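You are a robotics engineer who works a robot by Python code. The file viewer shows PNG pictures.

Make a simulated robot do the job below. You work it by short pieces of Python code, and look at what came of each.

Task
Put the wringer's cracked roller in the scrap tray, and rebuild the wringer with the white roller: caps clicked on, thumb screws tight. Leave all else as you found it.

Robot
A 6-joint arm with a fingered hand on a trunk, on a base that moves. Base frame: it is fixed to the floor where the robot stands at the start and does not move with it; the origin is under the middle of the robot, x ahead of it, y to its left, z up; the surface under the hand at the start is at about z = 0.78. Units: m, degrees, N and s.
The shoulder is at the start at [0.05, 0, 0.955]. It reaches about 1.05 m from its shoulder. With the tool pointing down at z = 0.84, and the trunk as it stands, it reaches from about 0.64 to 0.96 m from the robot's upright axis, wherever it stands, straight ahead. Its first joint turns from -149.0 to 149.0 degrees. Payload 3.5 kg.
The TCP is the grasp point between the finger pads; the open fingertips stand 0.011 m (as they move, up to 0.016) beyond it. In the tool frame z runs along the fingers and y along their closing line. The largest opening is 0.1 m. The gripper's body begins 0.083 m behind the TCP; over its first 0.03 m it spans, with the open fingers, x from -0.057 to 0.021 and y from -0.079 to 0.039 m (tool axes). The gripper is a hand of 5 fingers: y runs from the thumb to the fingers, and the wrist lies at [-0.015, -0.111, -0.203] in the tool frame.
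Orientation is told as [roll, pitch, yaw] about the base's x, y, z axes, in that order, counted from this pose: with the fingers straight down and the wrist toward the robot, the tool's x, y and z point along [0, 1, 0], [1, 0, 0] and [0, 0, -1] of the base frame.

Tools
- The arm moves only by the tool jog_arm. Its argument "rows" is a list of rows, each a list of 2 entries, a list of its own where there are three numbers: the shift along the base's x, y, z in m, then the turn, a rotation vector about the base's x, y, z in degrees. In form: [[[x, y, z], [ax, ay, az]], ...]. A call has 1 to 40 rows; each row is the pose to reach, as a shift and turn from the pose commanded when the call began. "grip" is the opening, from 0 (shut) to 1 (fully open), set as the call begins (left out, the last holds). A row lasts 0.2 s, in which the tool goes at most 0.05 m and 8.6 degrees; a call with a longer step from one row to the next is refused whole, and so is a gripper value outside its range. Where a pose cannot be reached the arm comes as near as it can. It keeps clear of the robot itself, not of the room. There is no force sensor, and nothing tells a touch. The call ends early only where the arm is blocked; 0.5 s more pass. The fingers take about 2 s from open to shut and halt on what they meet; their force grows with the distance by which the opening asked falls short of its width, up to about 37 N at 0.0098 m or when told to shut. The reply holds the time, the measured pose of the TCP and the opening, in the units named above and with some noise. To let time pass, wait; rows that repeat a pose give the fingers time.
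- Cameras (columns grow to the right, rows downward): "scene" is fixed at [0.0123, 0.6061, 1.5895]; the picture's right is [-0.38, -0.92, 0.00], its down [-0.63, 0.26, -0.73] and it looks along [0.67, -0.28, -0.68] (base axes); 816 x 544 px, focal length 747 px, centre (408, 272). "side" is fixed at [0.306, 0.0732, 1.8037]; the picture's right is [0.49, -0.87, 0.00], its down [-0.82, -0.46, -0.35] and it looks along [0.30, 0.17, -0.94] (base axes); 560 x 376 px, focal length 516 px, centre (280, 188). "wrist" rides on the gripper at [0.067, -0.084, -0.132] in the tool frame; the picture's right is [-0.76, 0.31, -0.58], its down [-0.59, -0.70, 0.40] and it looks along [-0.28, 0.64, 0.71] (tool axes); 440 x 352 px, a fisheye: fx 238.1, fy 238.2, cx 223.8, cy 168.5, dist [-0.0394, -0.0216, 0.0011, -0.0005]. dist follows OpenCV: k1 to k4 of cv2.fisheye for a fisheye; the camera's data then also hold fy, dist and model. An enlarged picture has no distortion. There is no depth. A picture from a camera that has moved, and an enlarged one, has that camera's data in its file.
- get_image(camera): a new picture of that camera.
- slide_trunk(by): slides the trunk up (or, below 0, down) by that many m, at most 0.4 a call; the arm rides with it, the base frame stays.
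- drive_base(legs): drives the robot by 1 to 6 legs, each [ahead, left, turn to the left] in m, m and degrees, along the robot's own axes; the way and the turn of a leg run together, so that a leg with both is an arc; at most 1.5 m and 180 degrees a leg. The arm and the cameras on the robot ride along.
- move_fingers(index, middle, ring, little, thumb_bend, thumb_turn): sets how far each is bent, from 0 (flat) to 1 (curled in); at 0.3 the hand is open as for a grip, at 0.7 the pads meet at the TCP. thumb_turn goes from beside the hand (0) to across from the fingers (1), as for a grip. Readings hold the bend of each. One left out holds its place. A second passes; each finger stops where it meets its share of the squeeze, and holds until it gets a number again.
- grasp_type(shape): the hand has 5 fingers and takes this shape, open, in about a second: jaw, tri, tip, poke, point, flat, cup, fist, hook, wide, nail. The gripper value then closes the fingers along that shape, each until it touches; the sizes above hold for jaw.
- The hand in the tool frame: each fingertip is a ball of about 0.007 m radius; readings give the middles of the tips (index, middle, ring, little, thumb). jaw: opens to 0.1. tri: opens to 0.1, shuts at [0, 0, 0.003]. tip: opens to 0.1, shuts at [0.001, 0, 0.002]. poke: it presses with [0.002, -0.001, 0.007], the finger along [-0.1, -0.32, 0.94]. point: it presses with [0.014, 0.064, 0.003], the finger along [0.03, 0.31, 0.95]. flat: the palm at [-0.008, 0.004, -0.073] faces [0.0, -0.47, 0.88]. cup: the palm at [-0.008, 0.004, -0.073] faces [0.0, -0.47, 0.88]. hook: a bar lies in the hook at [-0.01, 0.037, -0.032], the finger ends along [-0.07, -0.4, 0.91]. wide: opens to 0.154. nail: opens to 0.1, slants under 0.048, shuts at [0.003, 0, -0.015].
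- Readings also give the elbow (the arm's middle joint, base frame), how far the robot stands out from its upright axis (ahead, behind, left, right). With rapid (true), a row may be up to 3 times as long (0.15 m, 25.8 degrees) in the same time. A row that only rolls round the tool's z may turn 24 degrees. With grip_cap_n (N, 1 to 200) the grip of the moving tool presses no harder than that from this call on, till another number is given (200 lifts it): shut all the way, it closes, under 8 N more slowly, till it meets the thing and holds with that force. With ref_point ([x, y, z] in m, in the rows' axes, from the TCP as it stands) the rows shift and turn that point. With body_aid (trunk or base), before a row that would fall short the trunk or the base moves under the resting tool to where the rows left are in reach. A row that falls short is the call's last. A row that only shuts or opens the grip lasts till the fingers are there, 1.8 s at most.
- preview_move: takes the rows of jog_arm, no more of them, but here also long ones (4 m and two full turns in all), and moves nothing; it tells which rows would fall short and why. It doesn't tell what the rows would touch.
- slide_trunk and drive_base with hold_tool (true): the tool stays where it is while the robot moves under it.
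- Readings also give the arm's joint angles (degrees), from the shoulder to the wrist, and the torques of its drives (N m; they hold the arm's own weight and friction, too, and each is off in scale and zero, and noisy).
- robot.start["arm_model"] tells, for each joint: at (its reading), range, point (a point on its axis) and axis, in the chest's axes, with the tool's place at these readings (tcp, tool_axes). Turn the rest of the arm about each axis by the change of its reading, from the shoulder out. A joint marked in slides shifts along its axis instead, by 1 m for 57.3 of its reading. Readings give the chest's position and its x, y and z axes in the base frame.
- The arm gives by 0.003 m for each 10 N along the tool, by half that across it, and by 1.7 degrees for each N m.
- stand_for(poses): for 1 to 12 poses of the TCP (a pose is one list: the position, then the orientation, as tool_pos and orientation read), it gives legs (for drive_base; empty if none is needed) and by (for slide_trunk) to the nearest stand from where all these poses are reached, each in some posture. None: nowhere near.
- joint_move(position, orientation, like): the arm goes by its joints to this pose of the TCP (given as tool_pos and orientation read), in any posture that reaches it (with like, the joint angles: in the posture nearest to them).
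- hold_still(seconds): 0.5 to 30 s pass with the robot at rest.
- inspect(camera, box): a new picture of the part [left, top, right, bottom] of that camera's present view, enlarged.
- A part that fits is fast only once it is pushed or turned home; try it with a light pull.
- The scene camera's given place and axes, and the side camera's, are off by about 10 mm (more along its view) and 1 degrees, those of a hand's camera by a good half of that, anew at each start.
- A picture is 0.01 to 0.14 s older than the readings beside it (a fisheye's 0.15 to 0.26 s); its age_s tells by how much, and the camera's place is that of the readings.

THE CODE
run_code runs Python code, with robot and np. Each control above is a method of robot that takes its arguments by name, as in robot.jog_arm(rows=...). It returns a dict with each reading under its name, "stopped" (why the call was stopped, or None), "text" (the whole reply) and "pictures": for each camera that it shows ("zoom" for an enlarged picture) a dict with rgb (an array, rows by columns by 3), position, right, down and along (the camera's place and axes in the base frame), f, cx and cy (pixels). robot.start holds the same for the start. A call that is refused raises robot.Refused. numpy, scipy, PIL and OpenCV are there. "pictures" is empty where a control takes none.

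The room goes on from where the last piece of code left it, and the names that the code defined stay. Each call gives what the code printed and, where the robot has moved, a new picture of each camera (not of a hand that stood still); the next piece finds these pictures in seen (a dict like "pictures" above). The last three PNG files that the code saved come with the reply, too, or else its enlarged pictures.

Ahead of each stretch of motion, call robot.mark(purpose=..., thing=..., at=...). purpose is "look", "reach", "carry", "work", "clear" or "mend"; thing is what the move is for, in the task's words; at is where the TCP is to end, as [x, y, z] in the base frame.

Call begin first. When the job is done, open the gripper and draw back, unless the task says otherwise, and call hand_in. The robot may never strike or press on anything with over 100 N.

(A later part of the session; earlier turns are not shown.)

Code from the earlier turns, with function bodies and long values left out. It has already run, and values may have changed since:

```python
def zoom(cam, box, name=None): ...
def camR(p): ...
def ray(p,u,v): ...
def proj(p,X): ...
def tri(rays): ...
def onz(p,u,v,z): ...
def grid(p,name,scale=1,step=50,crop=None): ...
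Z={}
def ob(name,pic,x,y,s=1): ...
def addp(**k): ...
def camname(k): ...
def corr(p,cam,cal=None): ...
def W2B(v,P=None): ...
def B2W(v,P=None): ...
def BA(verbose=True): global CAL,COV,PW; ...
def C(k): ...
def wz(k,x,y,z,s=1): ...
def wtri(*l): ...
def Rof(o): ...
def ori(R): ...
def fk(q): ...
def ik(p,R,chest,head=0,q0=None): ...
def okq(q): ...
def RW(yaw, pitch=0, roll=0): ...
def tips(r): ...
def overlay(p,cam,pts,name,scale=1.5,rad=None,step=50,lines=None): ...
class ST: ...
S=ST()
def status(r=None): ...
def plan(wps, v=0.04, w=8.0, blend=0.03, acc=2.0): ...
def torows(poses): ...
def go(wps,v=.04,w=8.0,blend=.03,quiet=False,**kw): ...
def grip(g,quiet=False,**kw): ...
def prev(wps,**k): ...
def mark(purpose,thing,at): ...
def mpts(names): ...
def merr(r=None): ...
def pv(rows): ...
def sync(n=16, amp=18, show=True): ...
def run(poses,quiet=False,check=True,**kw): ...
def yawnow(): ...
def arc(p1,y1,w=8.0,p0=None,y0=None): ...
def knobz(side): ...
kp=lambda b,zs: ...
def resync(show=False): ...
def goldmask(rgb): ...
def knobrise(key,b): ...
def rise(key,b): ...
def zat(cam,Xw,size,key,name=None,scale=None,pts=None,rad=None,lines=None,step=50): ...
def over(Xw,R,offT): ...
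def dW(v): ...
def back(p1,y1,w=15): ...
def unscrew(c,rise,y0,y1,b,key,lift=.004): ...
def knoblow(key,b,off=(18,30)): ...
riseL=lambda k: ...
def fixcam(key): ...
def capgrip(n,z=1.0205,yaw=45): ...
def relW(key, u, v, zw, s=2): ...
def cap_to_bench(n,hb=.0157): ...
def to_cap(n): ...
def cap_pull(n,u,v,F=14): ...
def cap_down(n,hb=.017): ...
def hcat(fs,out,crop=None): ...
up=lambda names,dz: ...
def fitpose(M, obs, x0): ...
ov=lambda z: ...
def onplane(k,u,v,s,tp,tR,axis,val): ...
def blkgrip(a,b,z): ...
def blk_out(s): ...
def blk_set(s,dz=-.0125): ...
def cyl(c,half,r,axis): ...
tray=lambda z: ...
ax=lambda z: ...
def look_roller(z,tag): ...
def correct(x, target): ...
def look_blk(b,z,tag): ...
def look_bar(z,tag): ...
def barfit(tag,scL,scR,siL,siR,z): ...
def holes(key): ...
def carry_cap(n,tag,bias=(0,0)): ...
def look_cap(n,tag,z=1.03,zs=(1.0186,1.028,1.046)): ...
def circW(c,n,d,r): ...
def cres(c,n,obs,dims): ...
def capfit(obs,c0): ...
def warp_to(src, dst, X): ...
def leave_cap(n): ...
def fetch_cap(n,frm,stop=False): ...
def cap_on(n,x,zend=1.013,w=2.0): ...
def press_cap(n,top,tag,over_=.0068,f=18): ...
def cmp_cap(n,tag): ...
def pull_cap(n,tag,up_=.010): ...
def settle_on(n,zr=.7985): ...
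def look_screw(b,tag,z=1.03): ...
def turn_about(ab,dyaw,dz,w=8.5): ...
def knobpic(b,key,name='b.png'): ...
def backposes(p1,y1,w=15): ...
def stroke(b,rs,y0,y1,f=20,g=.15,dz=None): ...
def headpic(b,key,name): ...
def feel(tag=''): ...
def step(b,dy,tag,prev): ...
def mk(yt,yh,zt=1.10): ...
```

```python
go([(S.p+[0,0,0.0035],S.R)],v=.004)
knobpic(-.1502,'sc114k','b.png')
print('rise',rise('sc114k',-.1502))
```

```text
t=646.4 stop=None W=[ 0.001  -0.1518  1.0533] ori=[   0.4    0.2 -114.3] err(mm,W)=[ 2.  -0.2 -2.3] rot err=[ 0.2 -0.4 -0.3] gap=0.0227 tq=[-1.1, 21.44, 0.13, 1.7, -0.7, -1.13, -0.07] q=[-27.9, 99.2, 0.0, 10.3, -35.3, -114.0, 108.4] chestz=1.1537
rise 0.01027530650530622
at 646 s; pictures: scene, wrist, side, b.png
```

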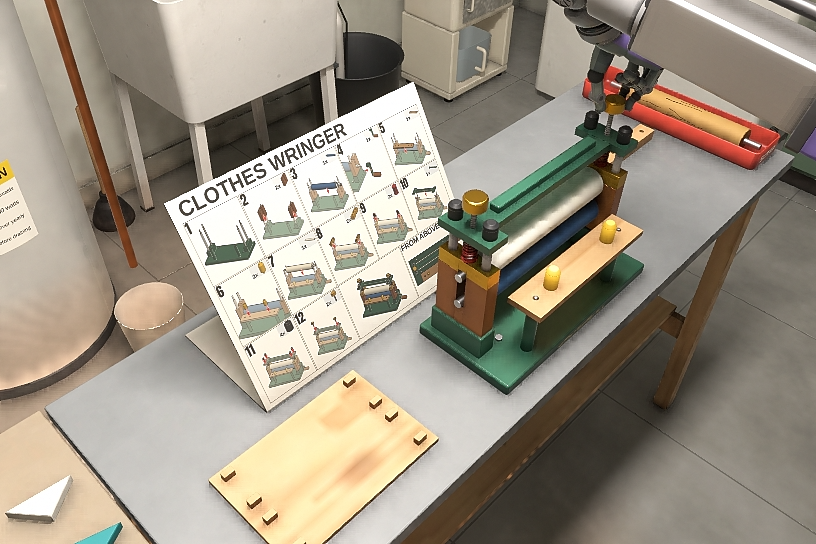

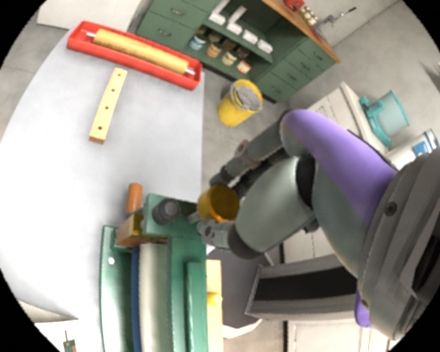

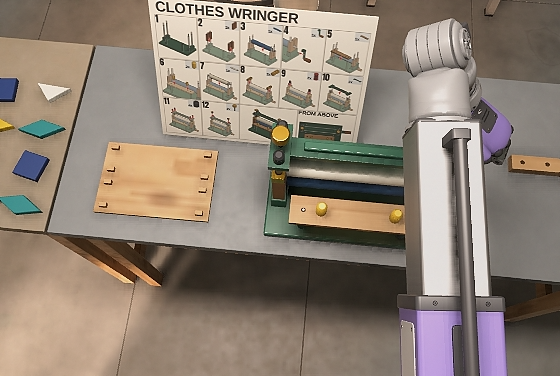

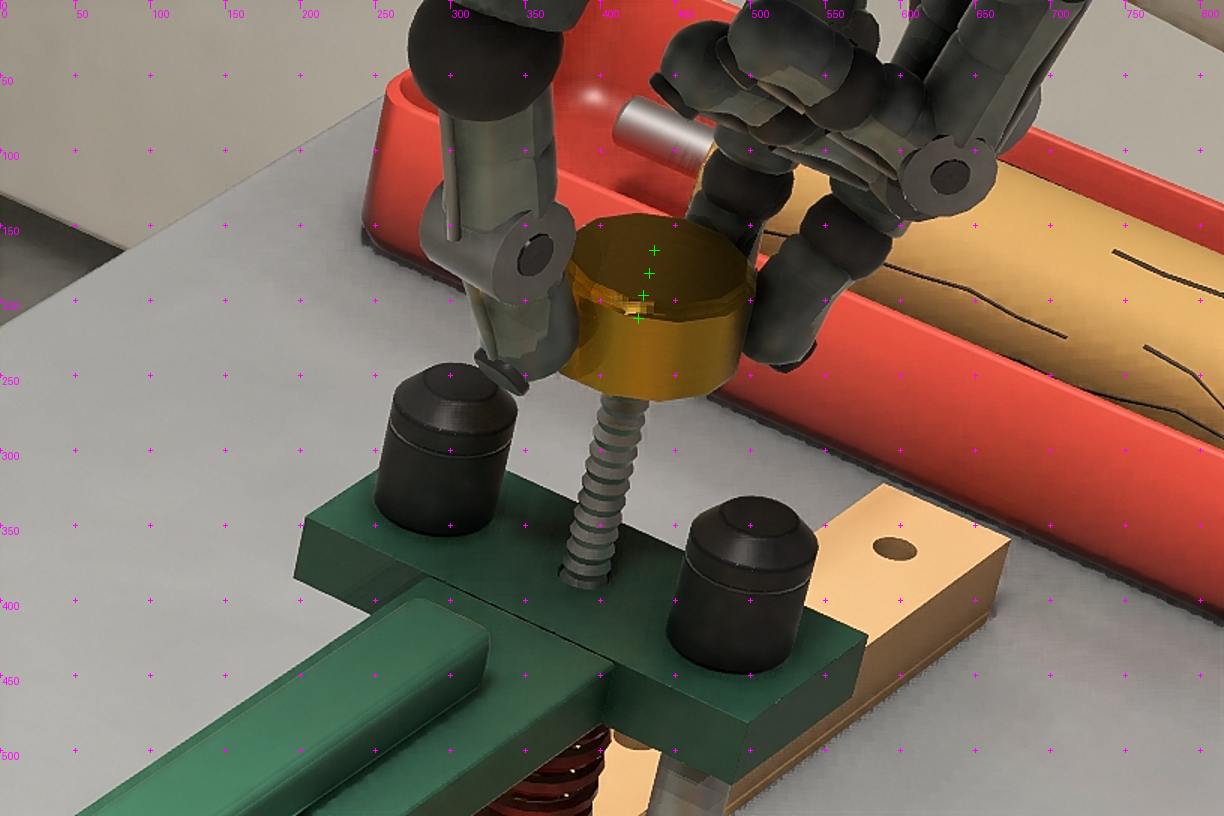

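```python
bR_=-.1503
def rr(tag):
    knobpic(-.1502,'sc'+tag,'b.png')
    try: x=rise('sc'+tag,-.1502)
    except Exception as e: x=np.nan
    print(tag,'rise mm',round(x*1000,2)); feel(); return x
stroke(bR_,0.0098,52,-114); rr('U2')
```

```text
t=657.5 stop=None W=[ 0.0009 -0.1491  1.0538] ori=[  -0.1   -0.2 -113.7] err(mm,W)=[ 0.9  1.2 -0.1] rot err=[-0.2  0.1  0.3] gap=0.0235 tq=[-0.72, 21.18, 0.37, 3.59, -0.89, -0.2, 0.12] q=[-28.0, 99.0, 0.0, 10.4, -35.5, -114.2, 107.8] chestz=1.1538
U2 rise mm 8.95
 yaw -113.7 j7 0.12 j5 -0.89 j6 -0.2 tips x [0.009, -0.0088, -0.0002] gap 0.0235
at 658 s; pictures: scene, wrist, side, b.png
```

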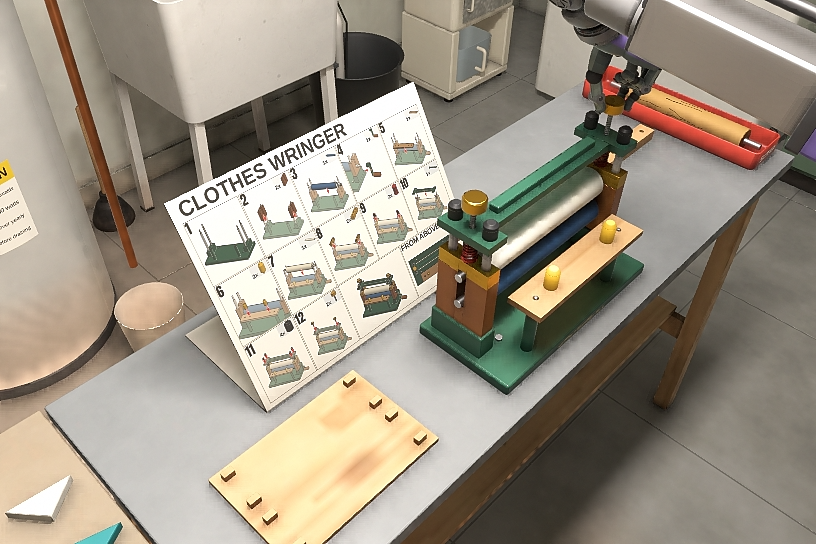

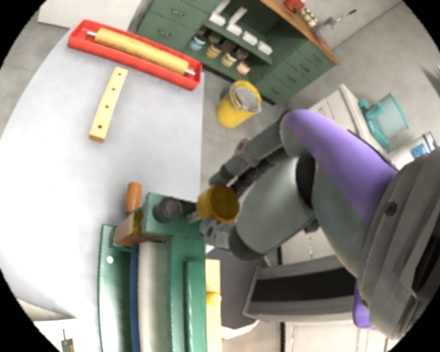

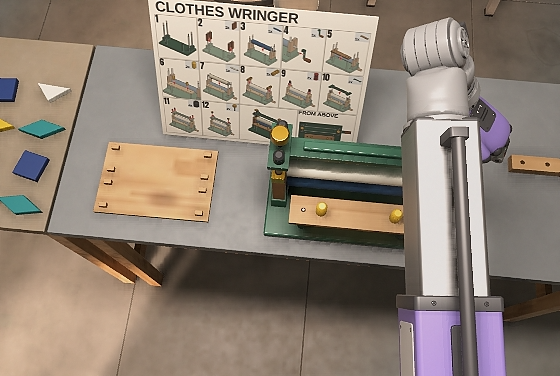

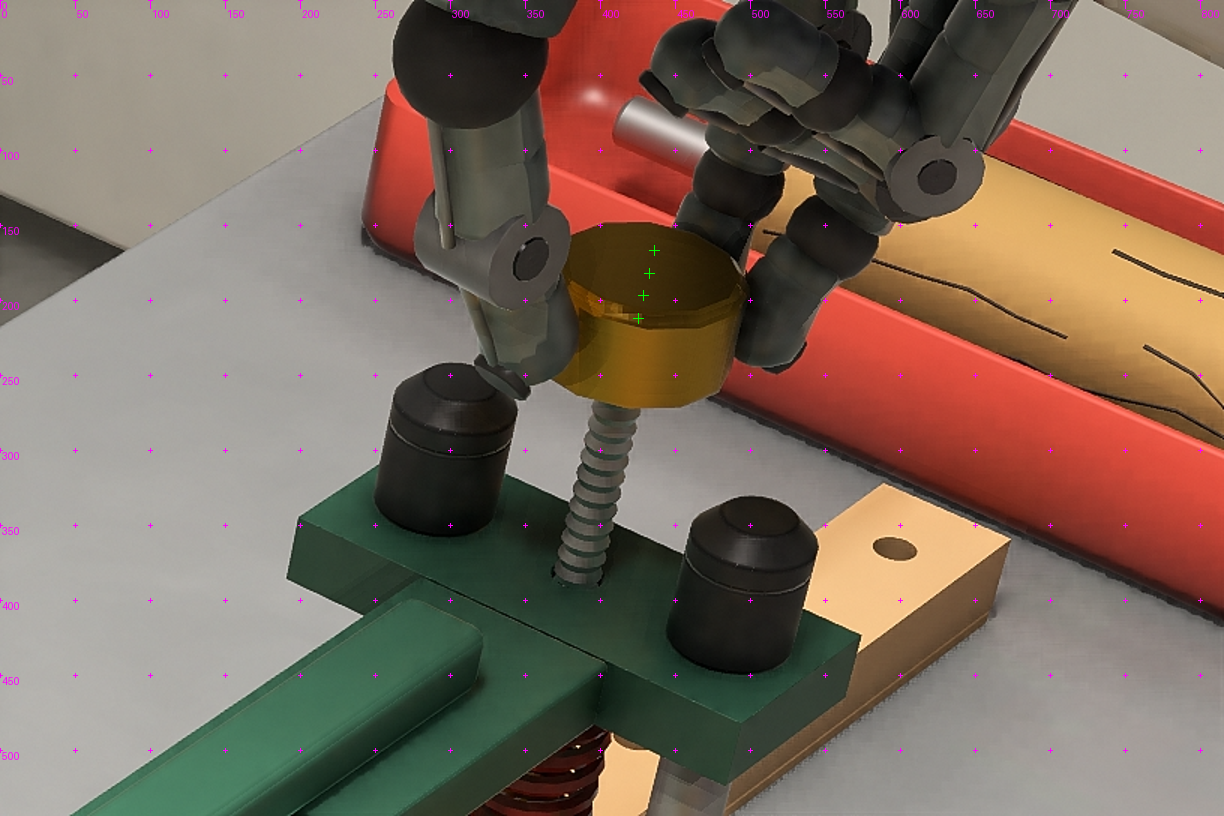

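```python
last=0.00895
for i in range(3,8):
    stroke(bR_,0.0098-0.0014*(i-2),52,-114); x=rr('U%d'%i)
    if not (0.0006<last-x<0.0026): print('check'); break
    last=x
```

```text
t=668.6 stop=None W=[-0.0002 -0.1504  1.0524] ori=[  -0.2   -0.3 -113.9] err(mm,W)=[-0.2 -0.1 -0.1] rot err=[-0.3  0.2  0.1] gap=0.0206 tq=[-0.12, 21.67, 0.45, 3.73, -1.37, -0.43, 0.16] q=[-28.0, 98.9, 0.0, 10.4, -35.6, -114.2, 107.8] chestz=1.1537
U3 rise mm 7.76
 yaw -113.9 j7 0.16 j5 -1.37 j6 -0.43 tips x [0.009, -0.0089, -0.001] gap 0.0206
t=679.3 stop=None W=[ 0.0009 -0.1498  1.0505] ori=[  -0.2   -0.5 -114.2] err(mm,W)=[ 0.9  0.5 -0.6] rot err=[-0.5  0.2 -0.2] gap=0.0207 tq=[-1.47, 18.63, 0.06, 2.75, -0.13, -0.4, -0.08] q=[-28.1, 98.8, 0.0, 10.5, -35.6, -114.5, 108.4] chestz=1.1538
U4 rise mm 5.77
 yaw -114.2 j7 -0.08 j5 -0.13 j6 -0.4 tips x [0.0101, -0.0091, 0.0006] gap 0.0207
t=689.4 stop=None W=[-0.0003 -0.1498  1.0515] ori=[   0.1   -0.1 -114. ] err(mm,W)=[-0.3  0.5  1.8] rot err=[-0.1 -0.1  0. ] gap=0.0216 tq=[-0.84, 19.05, 0.29, 2.7, -0.53, 0.05, 0.1] q=[-28.1, 98.7, 0.0, 10.3, -35.4, -113.9, 108.5] chestz=1.1538
U5 rise mm 4.84
 yaw -114.0 j7 0.1 j5 -0.53 j6 0.05 tips x [0.0089, -0.0081, -0.0006] gap 0.0216
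t=699.6 stop=None W=[ 0.0005 -0.1503  1.0489] ori=[   0.1   -0.3 -114.1] err(mm,W)=[ 0.5 -0.   0.6] rot err=[-0.3 -0.1 -0.1] gap=0.0212 tq=[-2.36, 18.87, 0.4, 2.36, -0.01, -0.71, -0.07] q=[-28.1, 98.5, 0.0, 10.3, -35.6, -113.9, 108.7] chestz=1.1538
U6 rise mm 3.51
 yaw -114.1 j7 -0.07 j5 -0.01 j6 -0.71 tips x [0.0084, -0.0083, -0.0003] gap 0.0212
t=710.1 stop=None W=[-0.0001 -0.1493  1.0471] ori=[   0.2   -0.1 -114.2] err(mm,W)=[-0.1  1.   0.2] rot err=[-0.1 -0.2 -0.2] gap=0.0212 tq=[-2.4, 18.5, 0.02, 2.53, 0.08, -0.54, 0.02] q=[-28.1, 98.5, 0.0, 10.3, -35.2, -113.8, 108.8] chestz=1.1538
U7 rise mm 1.39
 yaw -114.2 j7 0.02 j5 0.08 j6 -0.54 tips x [0.0087, -0.0105, 0.0006] gap 0.0212
at 710 s; pictures: scene, wrist, side, b.png
```

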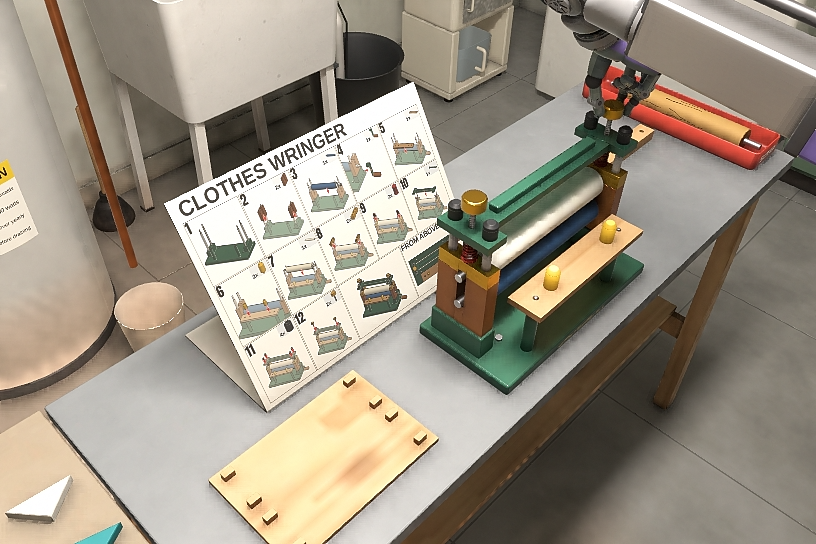

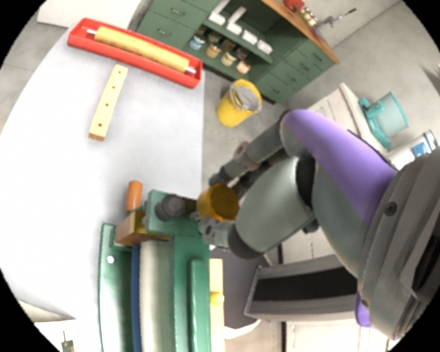

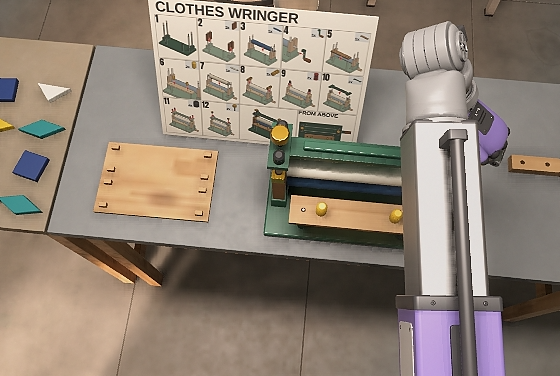

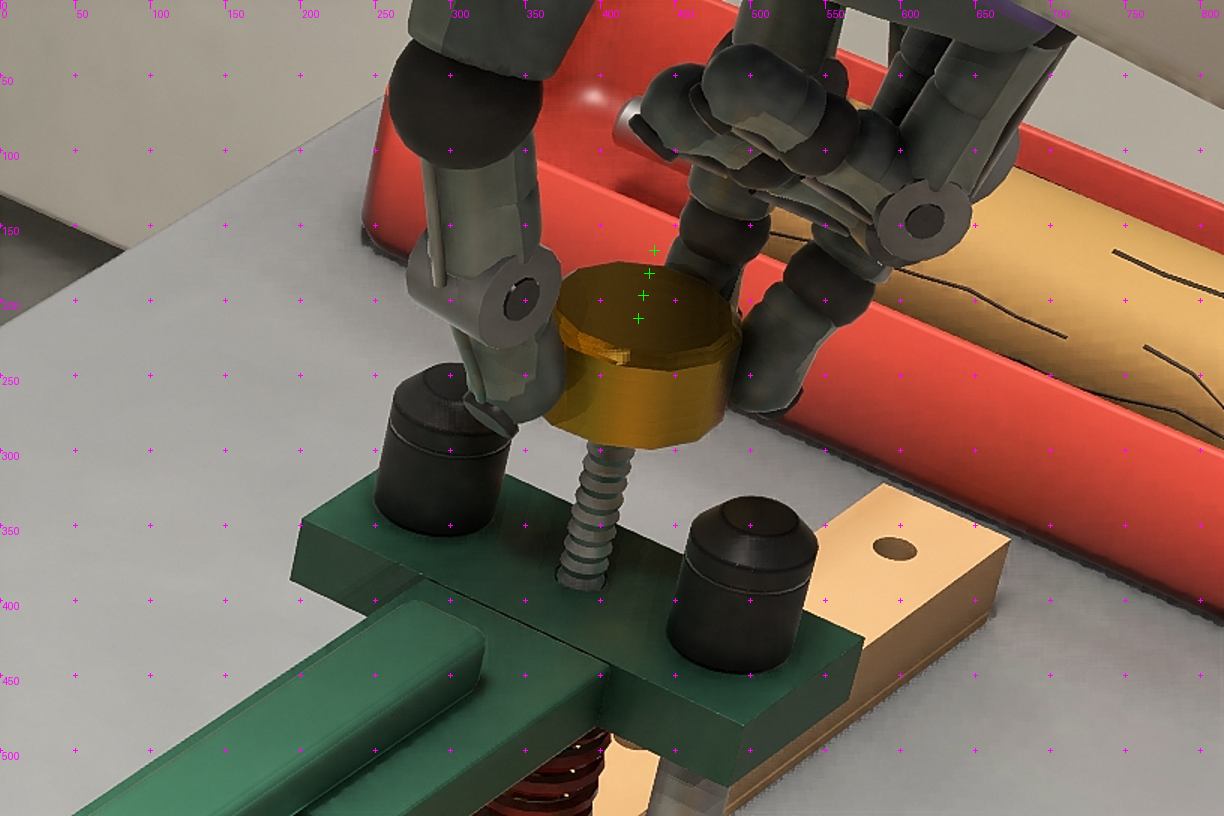

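```python
stroke(bR_,0.0014,52,-114); x=rr('U8')
headpic(-.1505,'wU8','c.png')
```

```text
t=720.4 stop=None W=[-0.001  -0.1509  1.0458] ori=[   0.1   -0.1 -114.2] err(mm,W)=[-1.  -0.6  0.3] rot err=[-0.1 -0.1 -0.2] gap=0.0223 tq=[-0.35, 18.96, 0.79, 4.57, -0.89, 0.06, 0.22] q=[-28.0, 98.4, 0.0, 10.3, -35.1, -113.8, 108.9] chestz=1.1541
U8 rise mm 0.86
 yaw -114.2 j7 0.22 j5 -0.89 j6 0.06 tips x [0.0089, -0.008, 0.0009] gap 0.0223
at 720 s; pictures: scene, wrist, side, b.png, c.png
```

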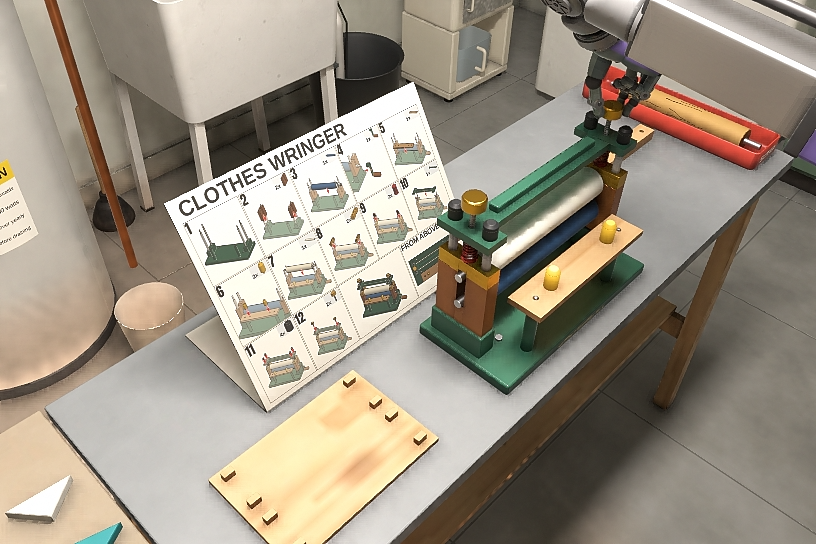

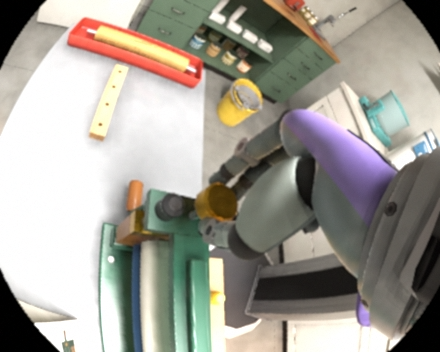

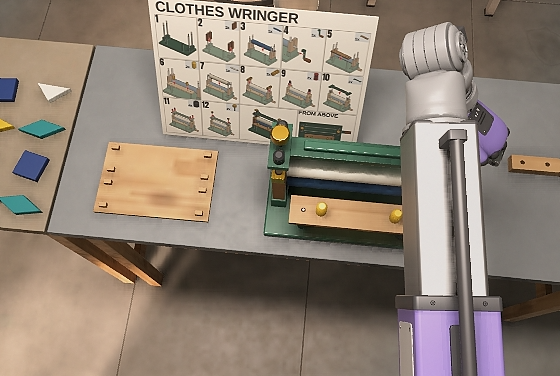

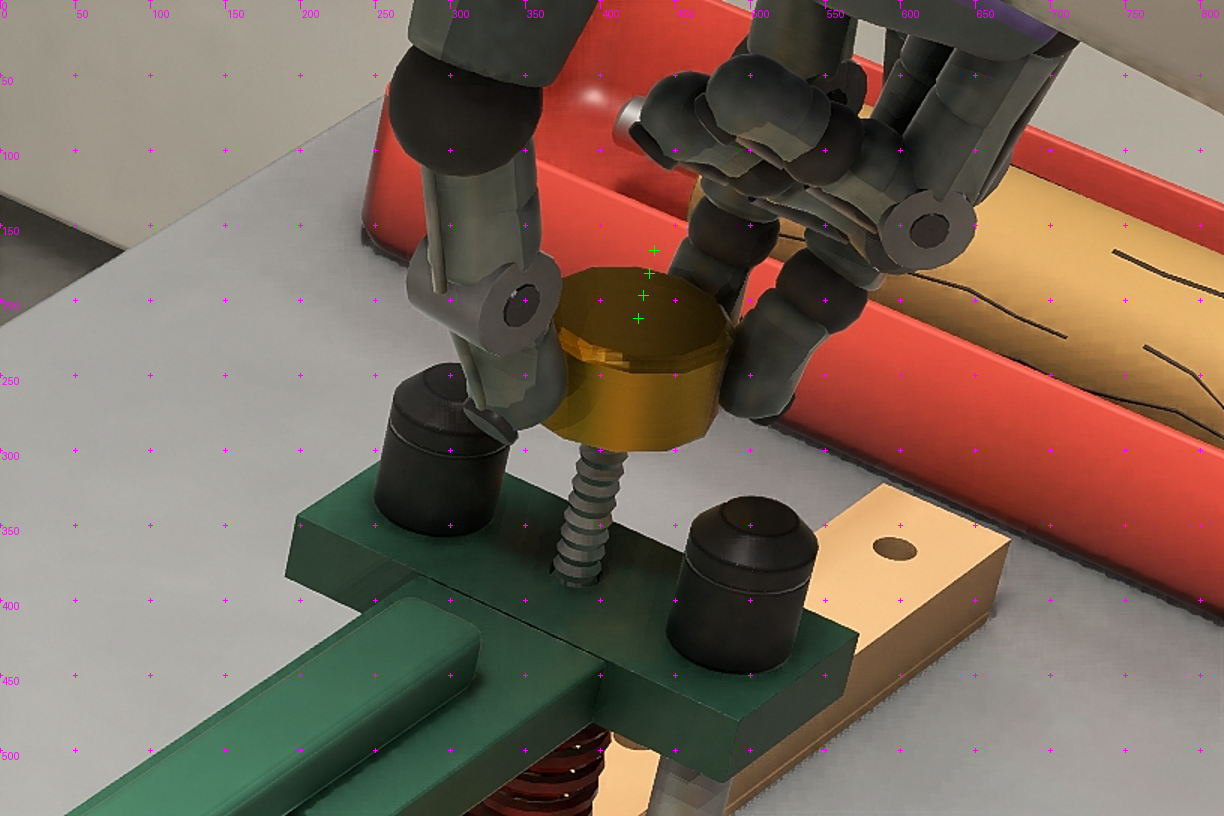

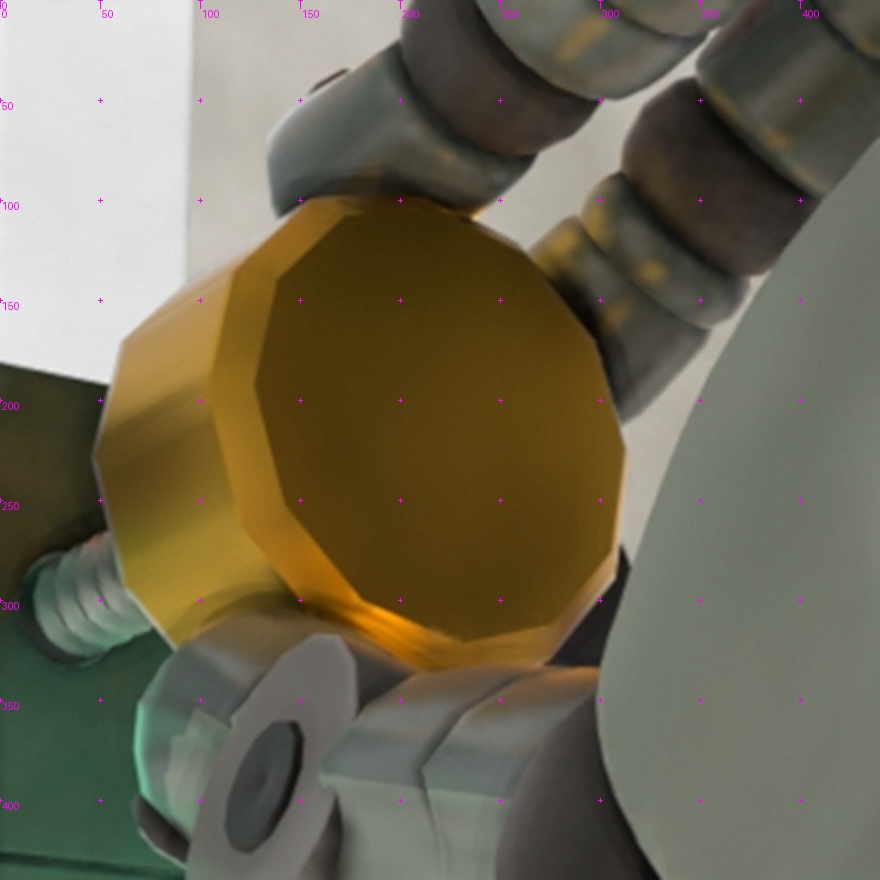

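```python
stroke(bR_,0.0003,52,-48,g=.17); x=rr('U9a')
headpic(-.1505,'wU9a','c.png')
```

```text
t=728.5 stop=None W=[ 0.0009 -0.1511  1.0453] ori=[  0.2   0.1 -48.3] err(mm,W)=[ 0.9 -0.8  0.3] rot err=[ 0.2  0.  -0.3] gap=0.0234 tq=[0.66, 16.46, 0.51, 3.48, -1.14, 0.5, 0.17] q=[-25.0, 100.2, 0.0, 3.6, -28.0, -76.0, 50.9] chestz=1.1541
U9a rise mm 15.05
 yaw -48.3 j7 0.17 j5 -1.14 j6 0.5 tips x [0.0094, -0.0095, 0.0008] gap 0.0234
at 729 s; pictures: scene, wrist, side, b.png, c.png
```

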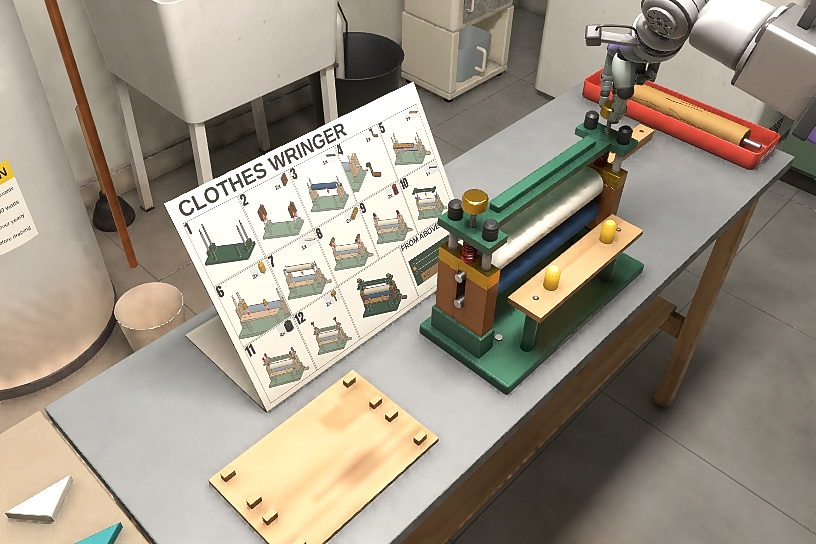

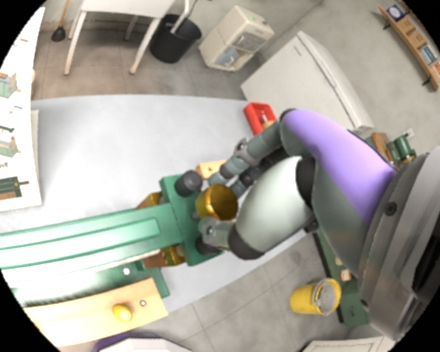

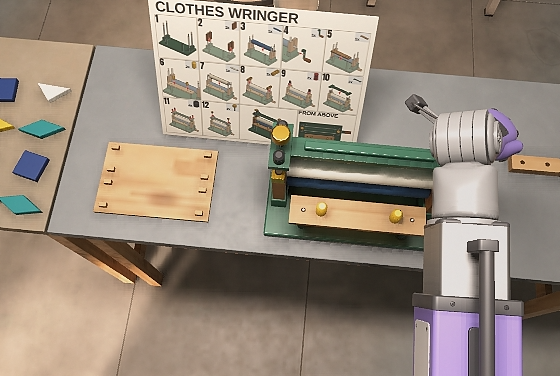

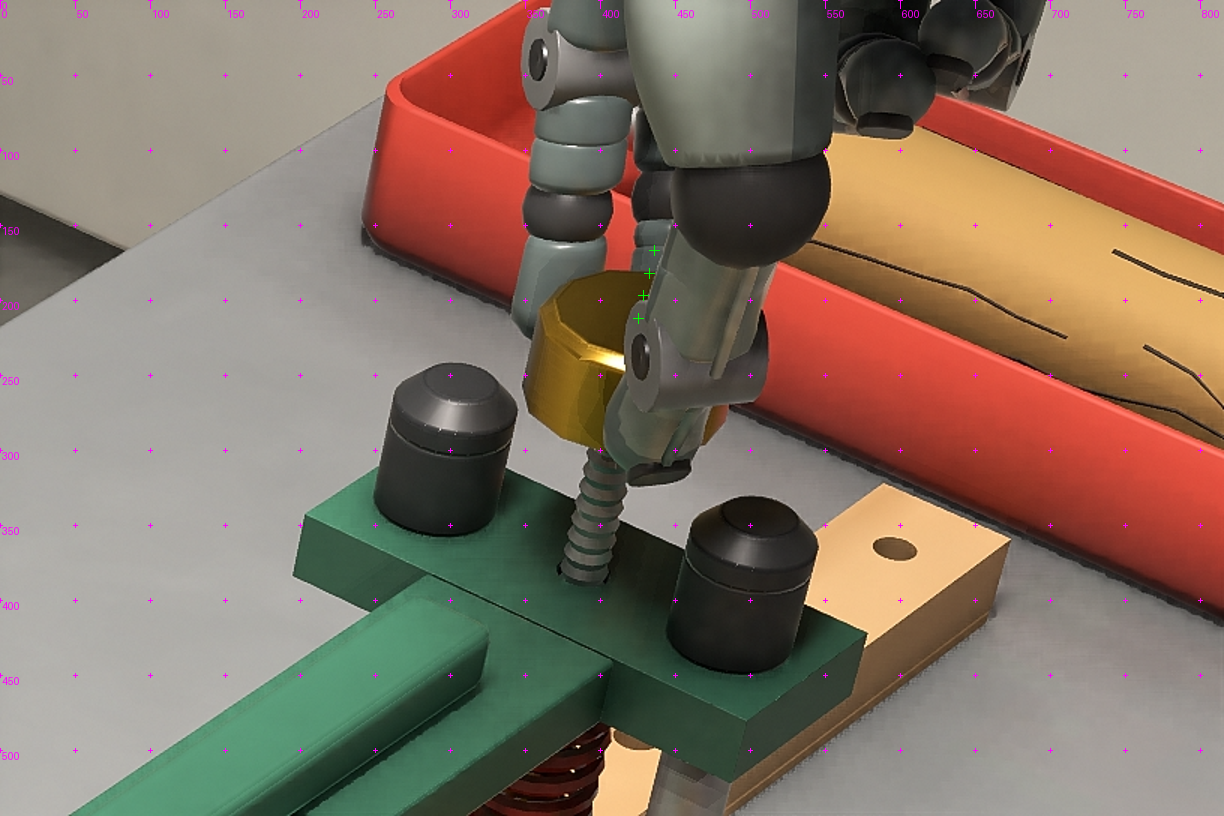

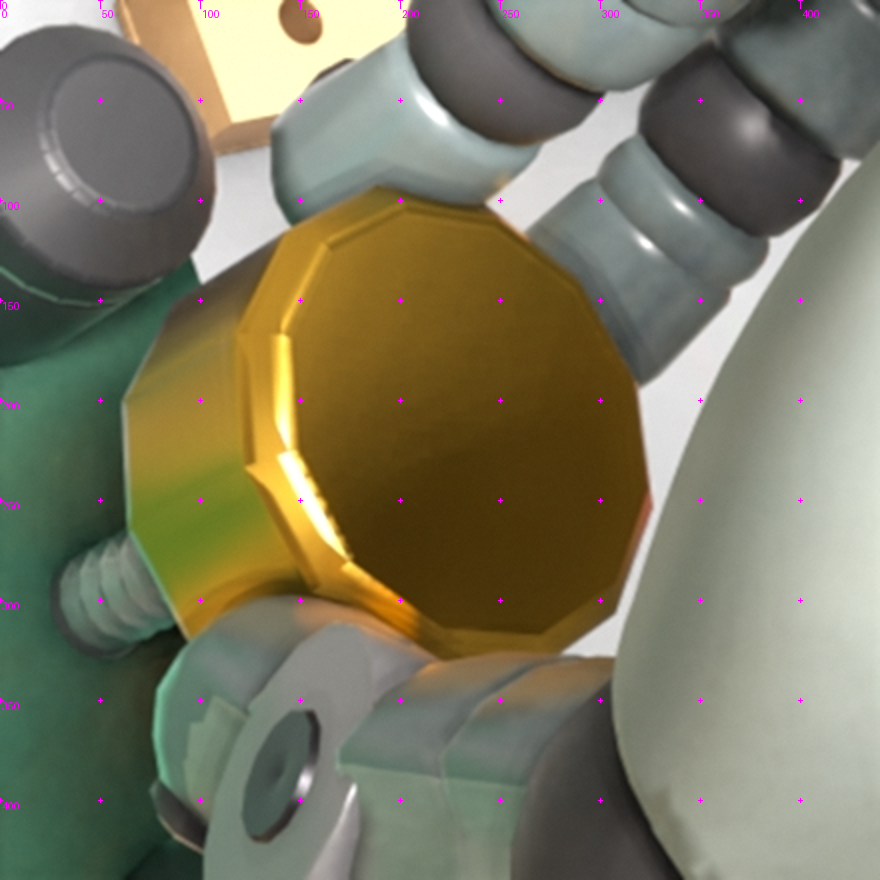

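```python
step(-.1505,-20,'U9b','U9a')
```

```text
t=729.7 stop=None W=[ 0.0019 -0.1513  1.0453] ori=[  0.3  -0.1 -67.7] err(mm,W)=[ 1.9 -1.   0.1] rot err=[ 0.1 -0.3  0.6] gap=0.0234 tq=[1.29, 16.61, 0.54, 1.79, -1.15, -0.1, 0.2] q=[-27.6, 99.6, 0.0, 5.3, -34.9, -86.8, 70.1] chestz=1.1541
 yaw -67.7 j7 0.2 j5 -1.15 j6 -0.1 tips x [0.0087, -0.0092, -0.0024] gap 0.0234
at 730 s; pictures: scene, wrist, side, c.png, b.png
```

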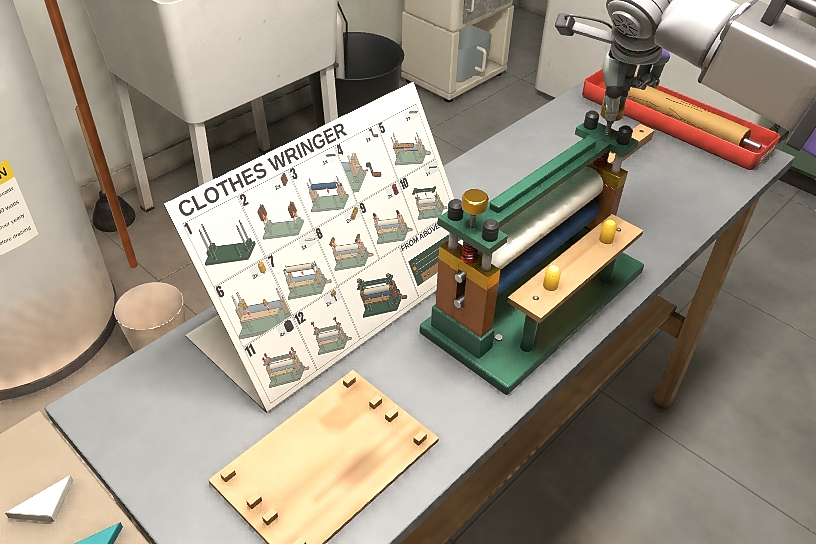

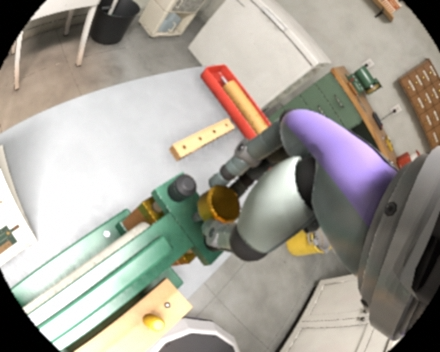

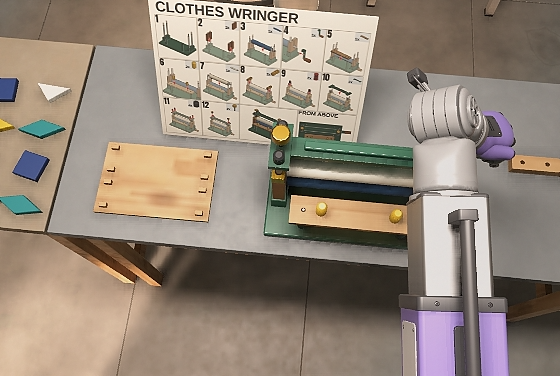

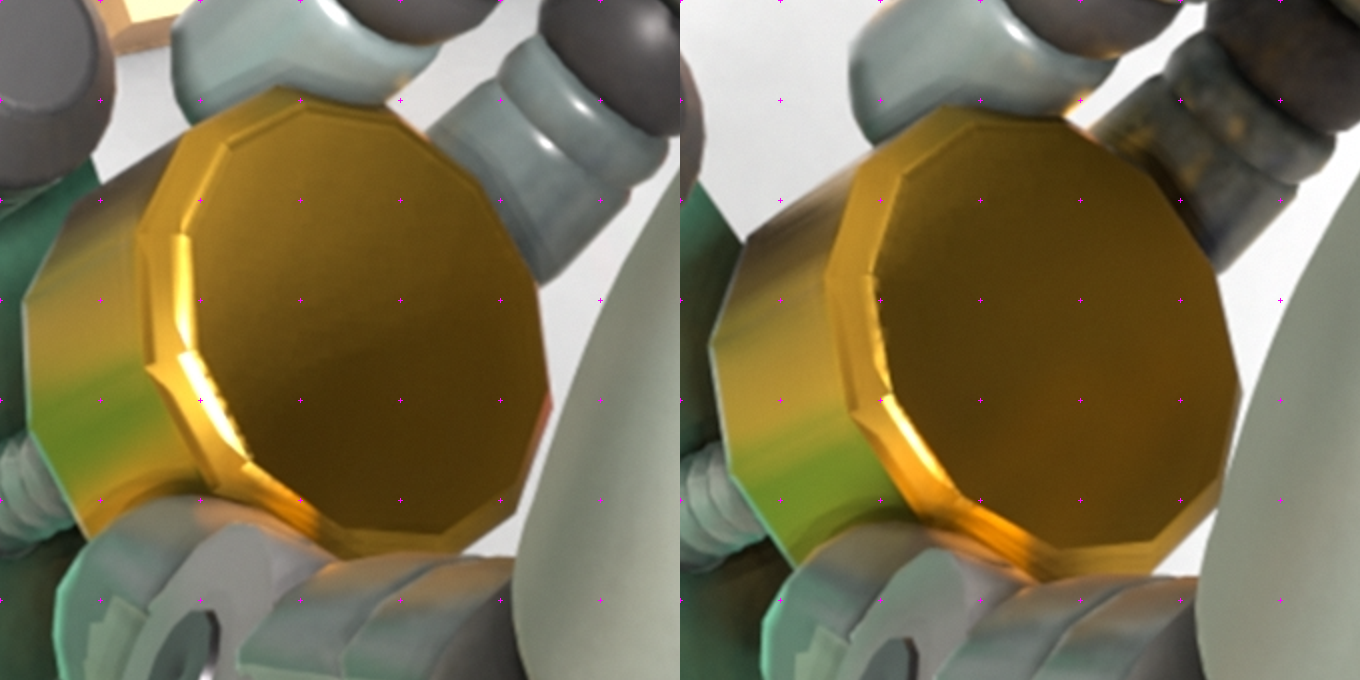

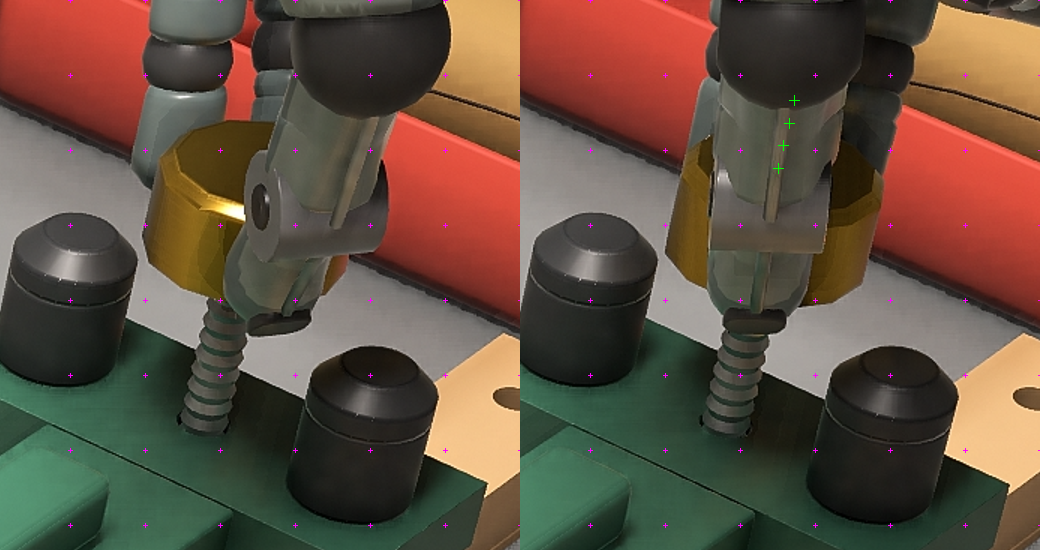

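```python
step(-.1505,-22,'U9c','U9b')
```

```text
t=731.0 stop=None W=[ 0.0031 -0.1497  1.0453] ori=[ -0.2   0.2 -89.2] err(mm,W)=[3.1 0.3 0.7] rot err=[0.1 0.3 0.5] gap=0.0234 tq=[-0.12, 16.69, 0.12, -3.98, -0.69, -1.58, 0.08] q=[-28.6, 99.0, 0.0, 7.7, -37.3, -99.8, 88.1] chestz=1.1546
 yaw -89.2 j7 0.08 j5 -0.69 j6 -1.58 tips x [0.0092, -0.0074, -0.0014] gap 0.0234
at 731 s; pictures: scene, wrist, side, c.png, b.png
```

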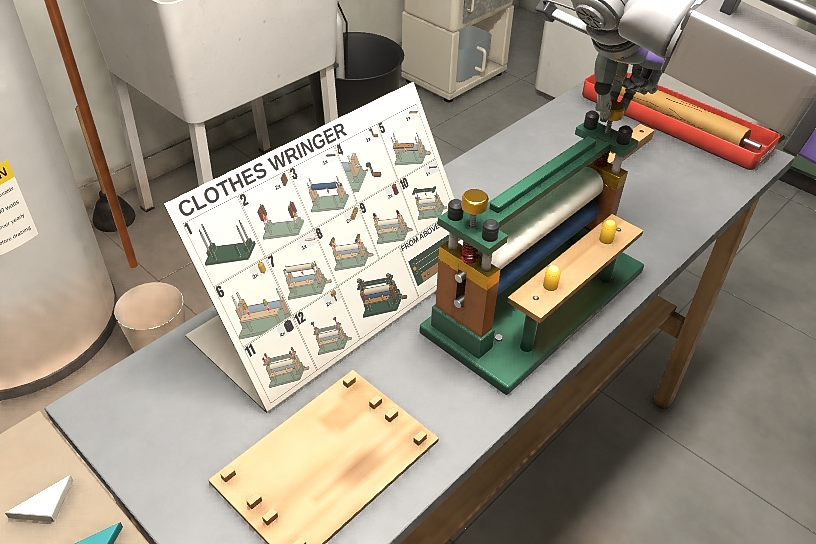

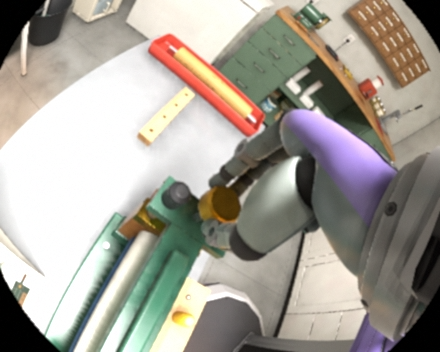

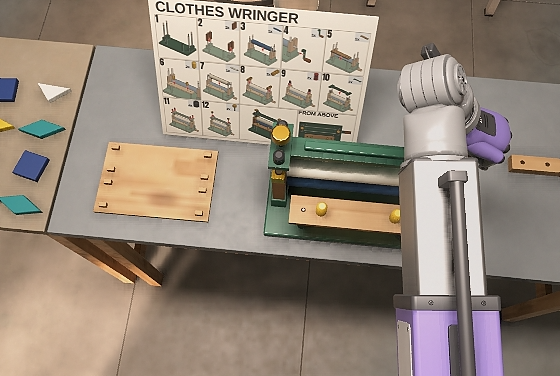

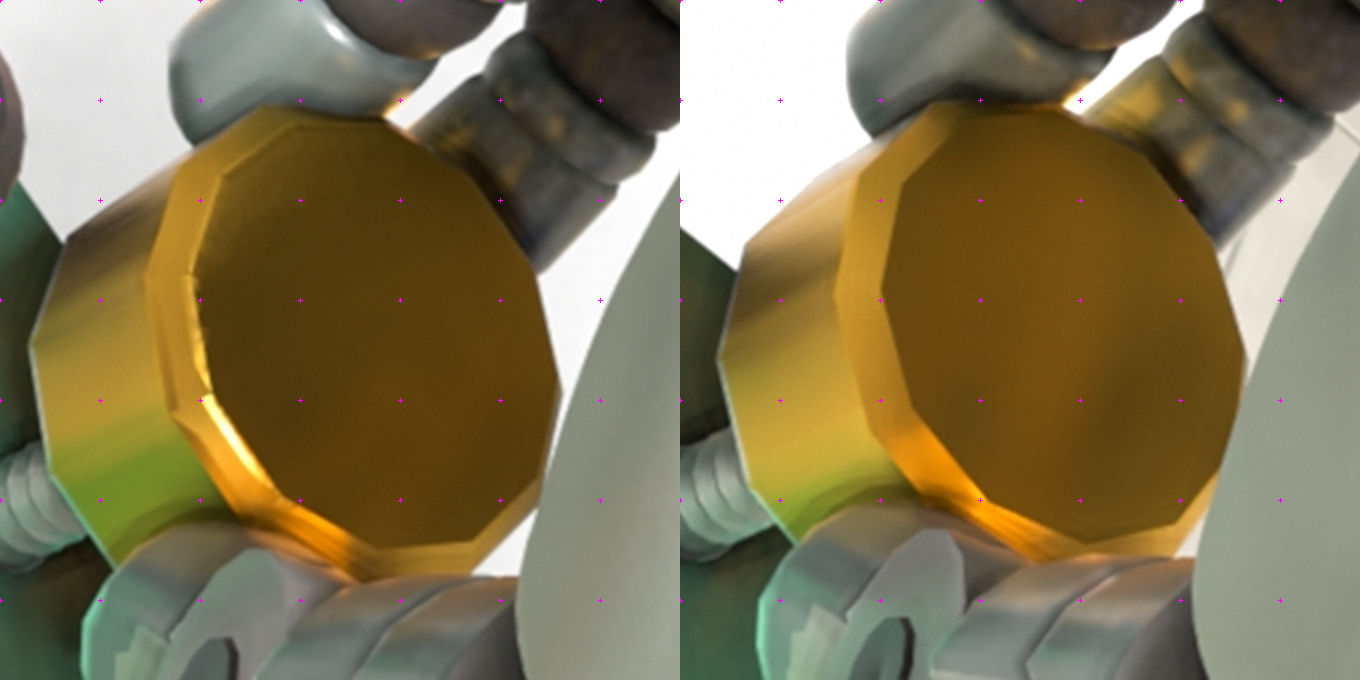

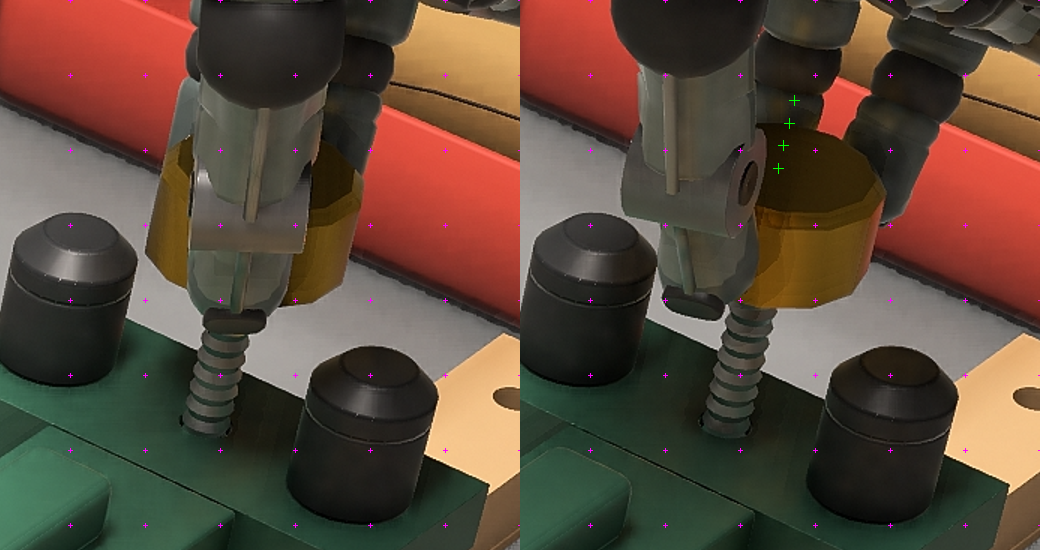

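```python
from scipy.optimize import least_squares
def phase(key,pts,z=1.0516):
    X=np.array([wz(key,u,v,z,2)[:2] for u,v in pts])
    best=None
    for sg in (1,-1):
        def f(x): 
            a=x[3]+sg*np.radians(30)*np.arange(len(X)); return (X-x[:2]-x[2]*np.c_[np.cos(a),np.sin(a)]).ravel()*1000
        for a0 in np.arange(0,6.2,1.):
            r=least_squares(f,[0,-.15,.013,a0])
            if r.x[2]>0 and (best is None or r.cost<best.cost): best=r
    return np.round(best.x[:3]*1000,1), round(np.degrees(best.x[3])%360,1), round(np.degrees(best.x[3])%30,1), round(np.sqrt(2*best.cost/len(X)),2)
print(phase('wU9a',[(406,207),(329,246),(283,336),(295,453),(348,563),(440,628),(540,634)]))
print(phase('wU9b',[(393,224),(322,277),(293,377),(308,497),(380,598),(480,648),(570,642)]))
print(phase('wU9c',[(323,286),(301,390),(332,508),(402,600),(505,640),(595,623)]))
overlay(Z['wT9c'],'wrist',None,'c1.png',2,None,50,None); overlay(Z['wT9e'],'wrist',None,'c2.png',2,None,50,None); hcat(['c1.png','c2.png'],'c.png',(100,100,780,780))
overlay(Z['wT9b'],'wrist',None,'c1.png',2,None,50,None); overlay(Z['wT9d'],'wrist',None,'c2.png',2,None,50,None); hcat(['c1.png','c2.png'],'b.png',(100,100,780,780))
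```

```text
(array([   0.4, -150.9,   13.9]), np.float64(355.2), np.float64(25.2), np.float64(0.15))
(array([  -0.5, -151.6,   14. ]), np.float64(343.1), np.float64(13.1), np.float64(0.17))
(array([  -0.7, -150.9,   14. ]), np.float64(357.5), np.float64(27.5), np.float64(0.19))
at 731 s; pictures: c.png, b.png
```

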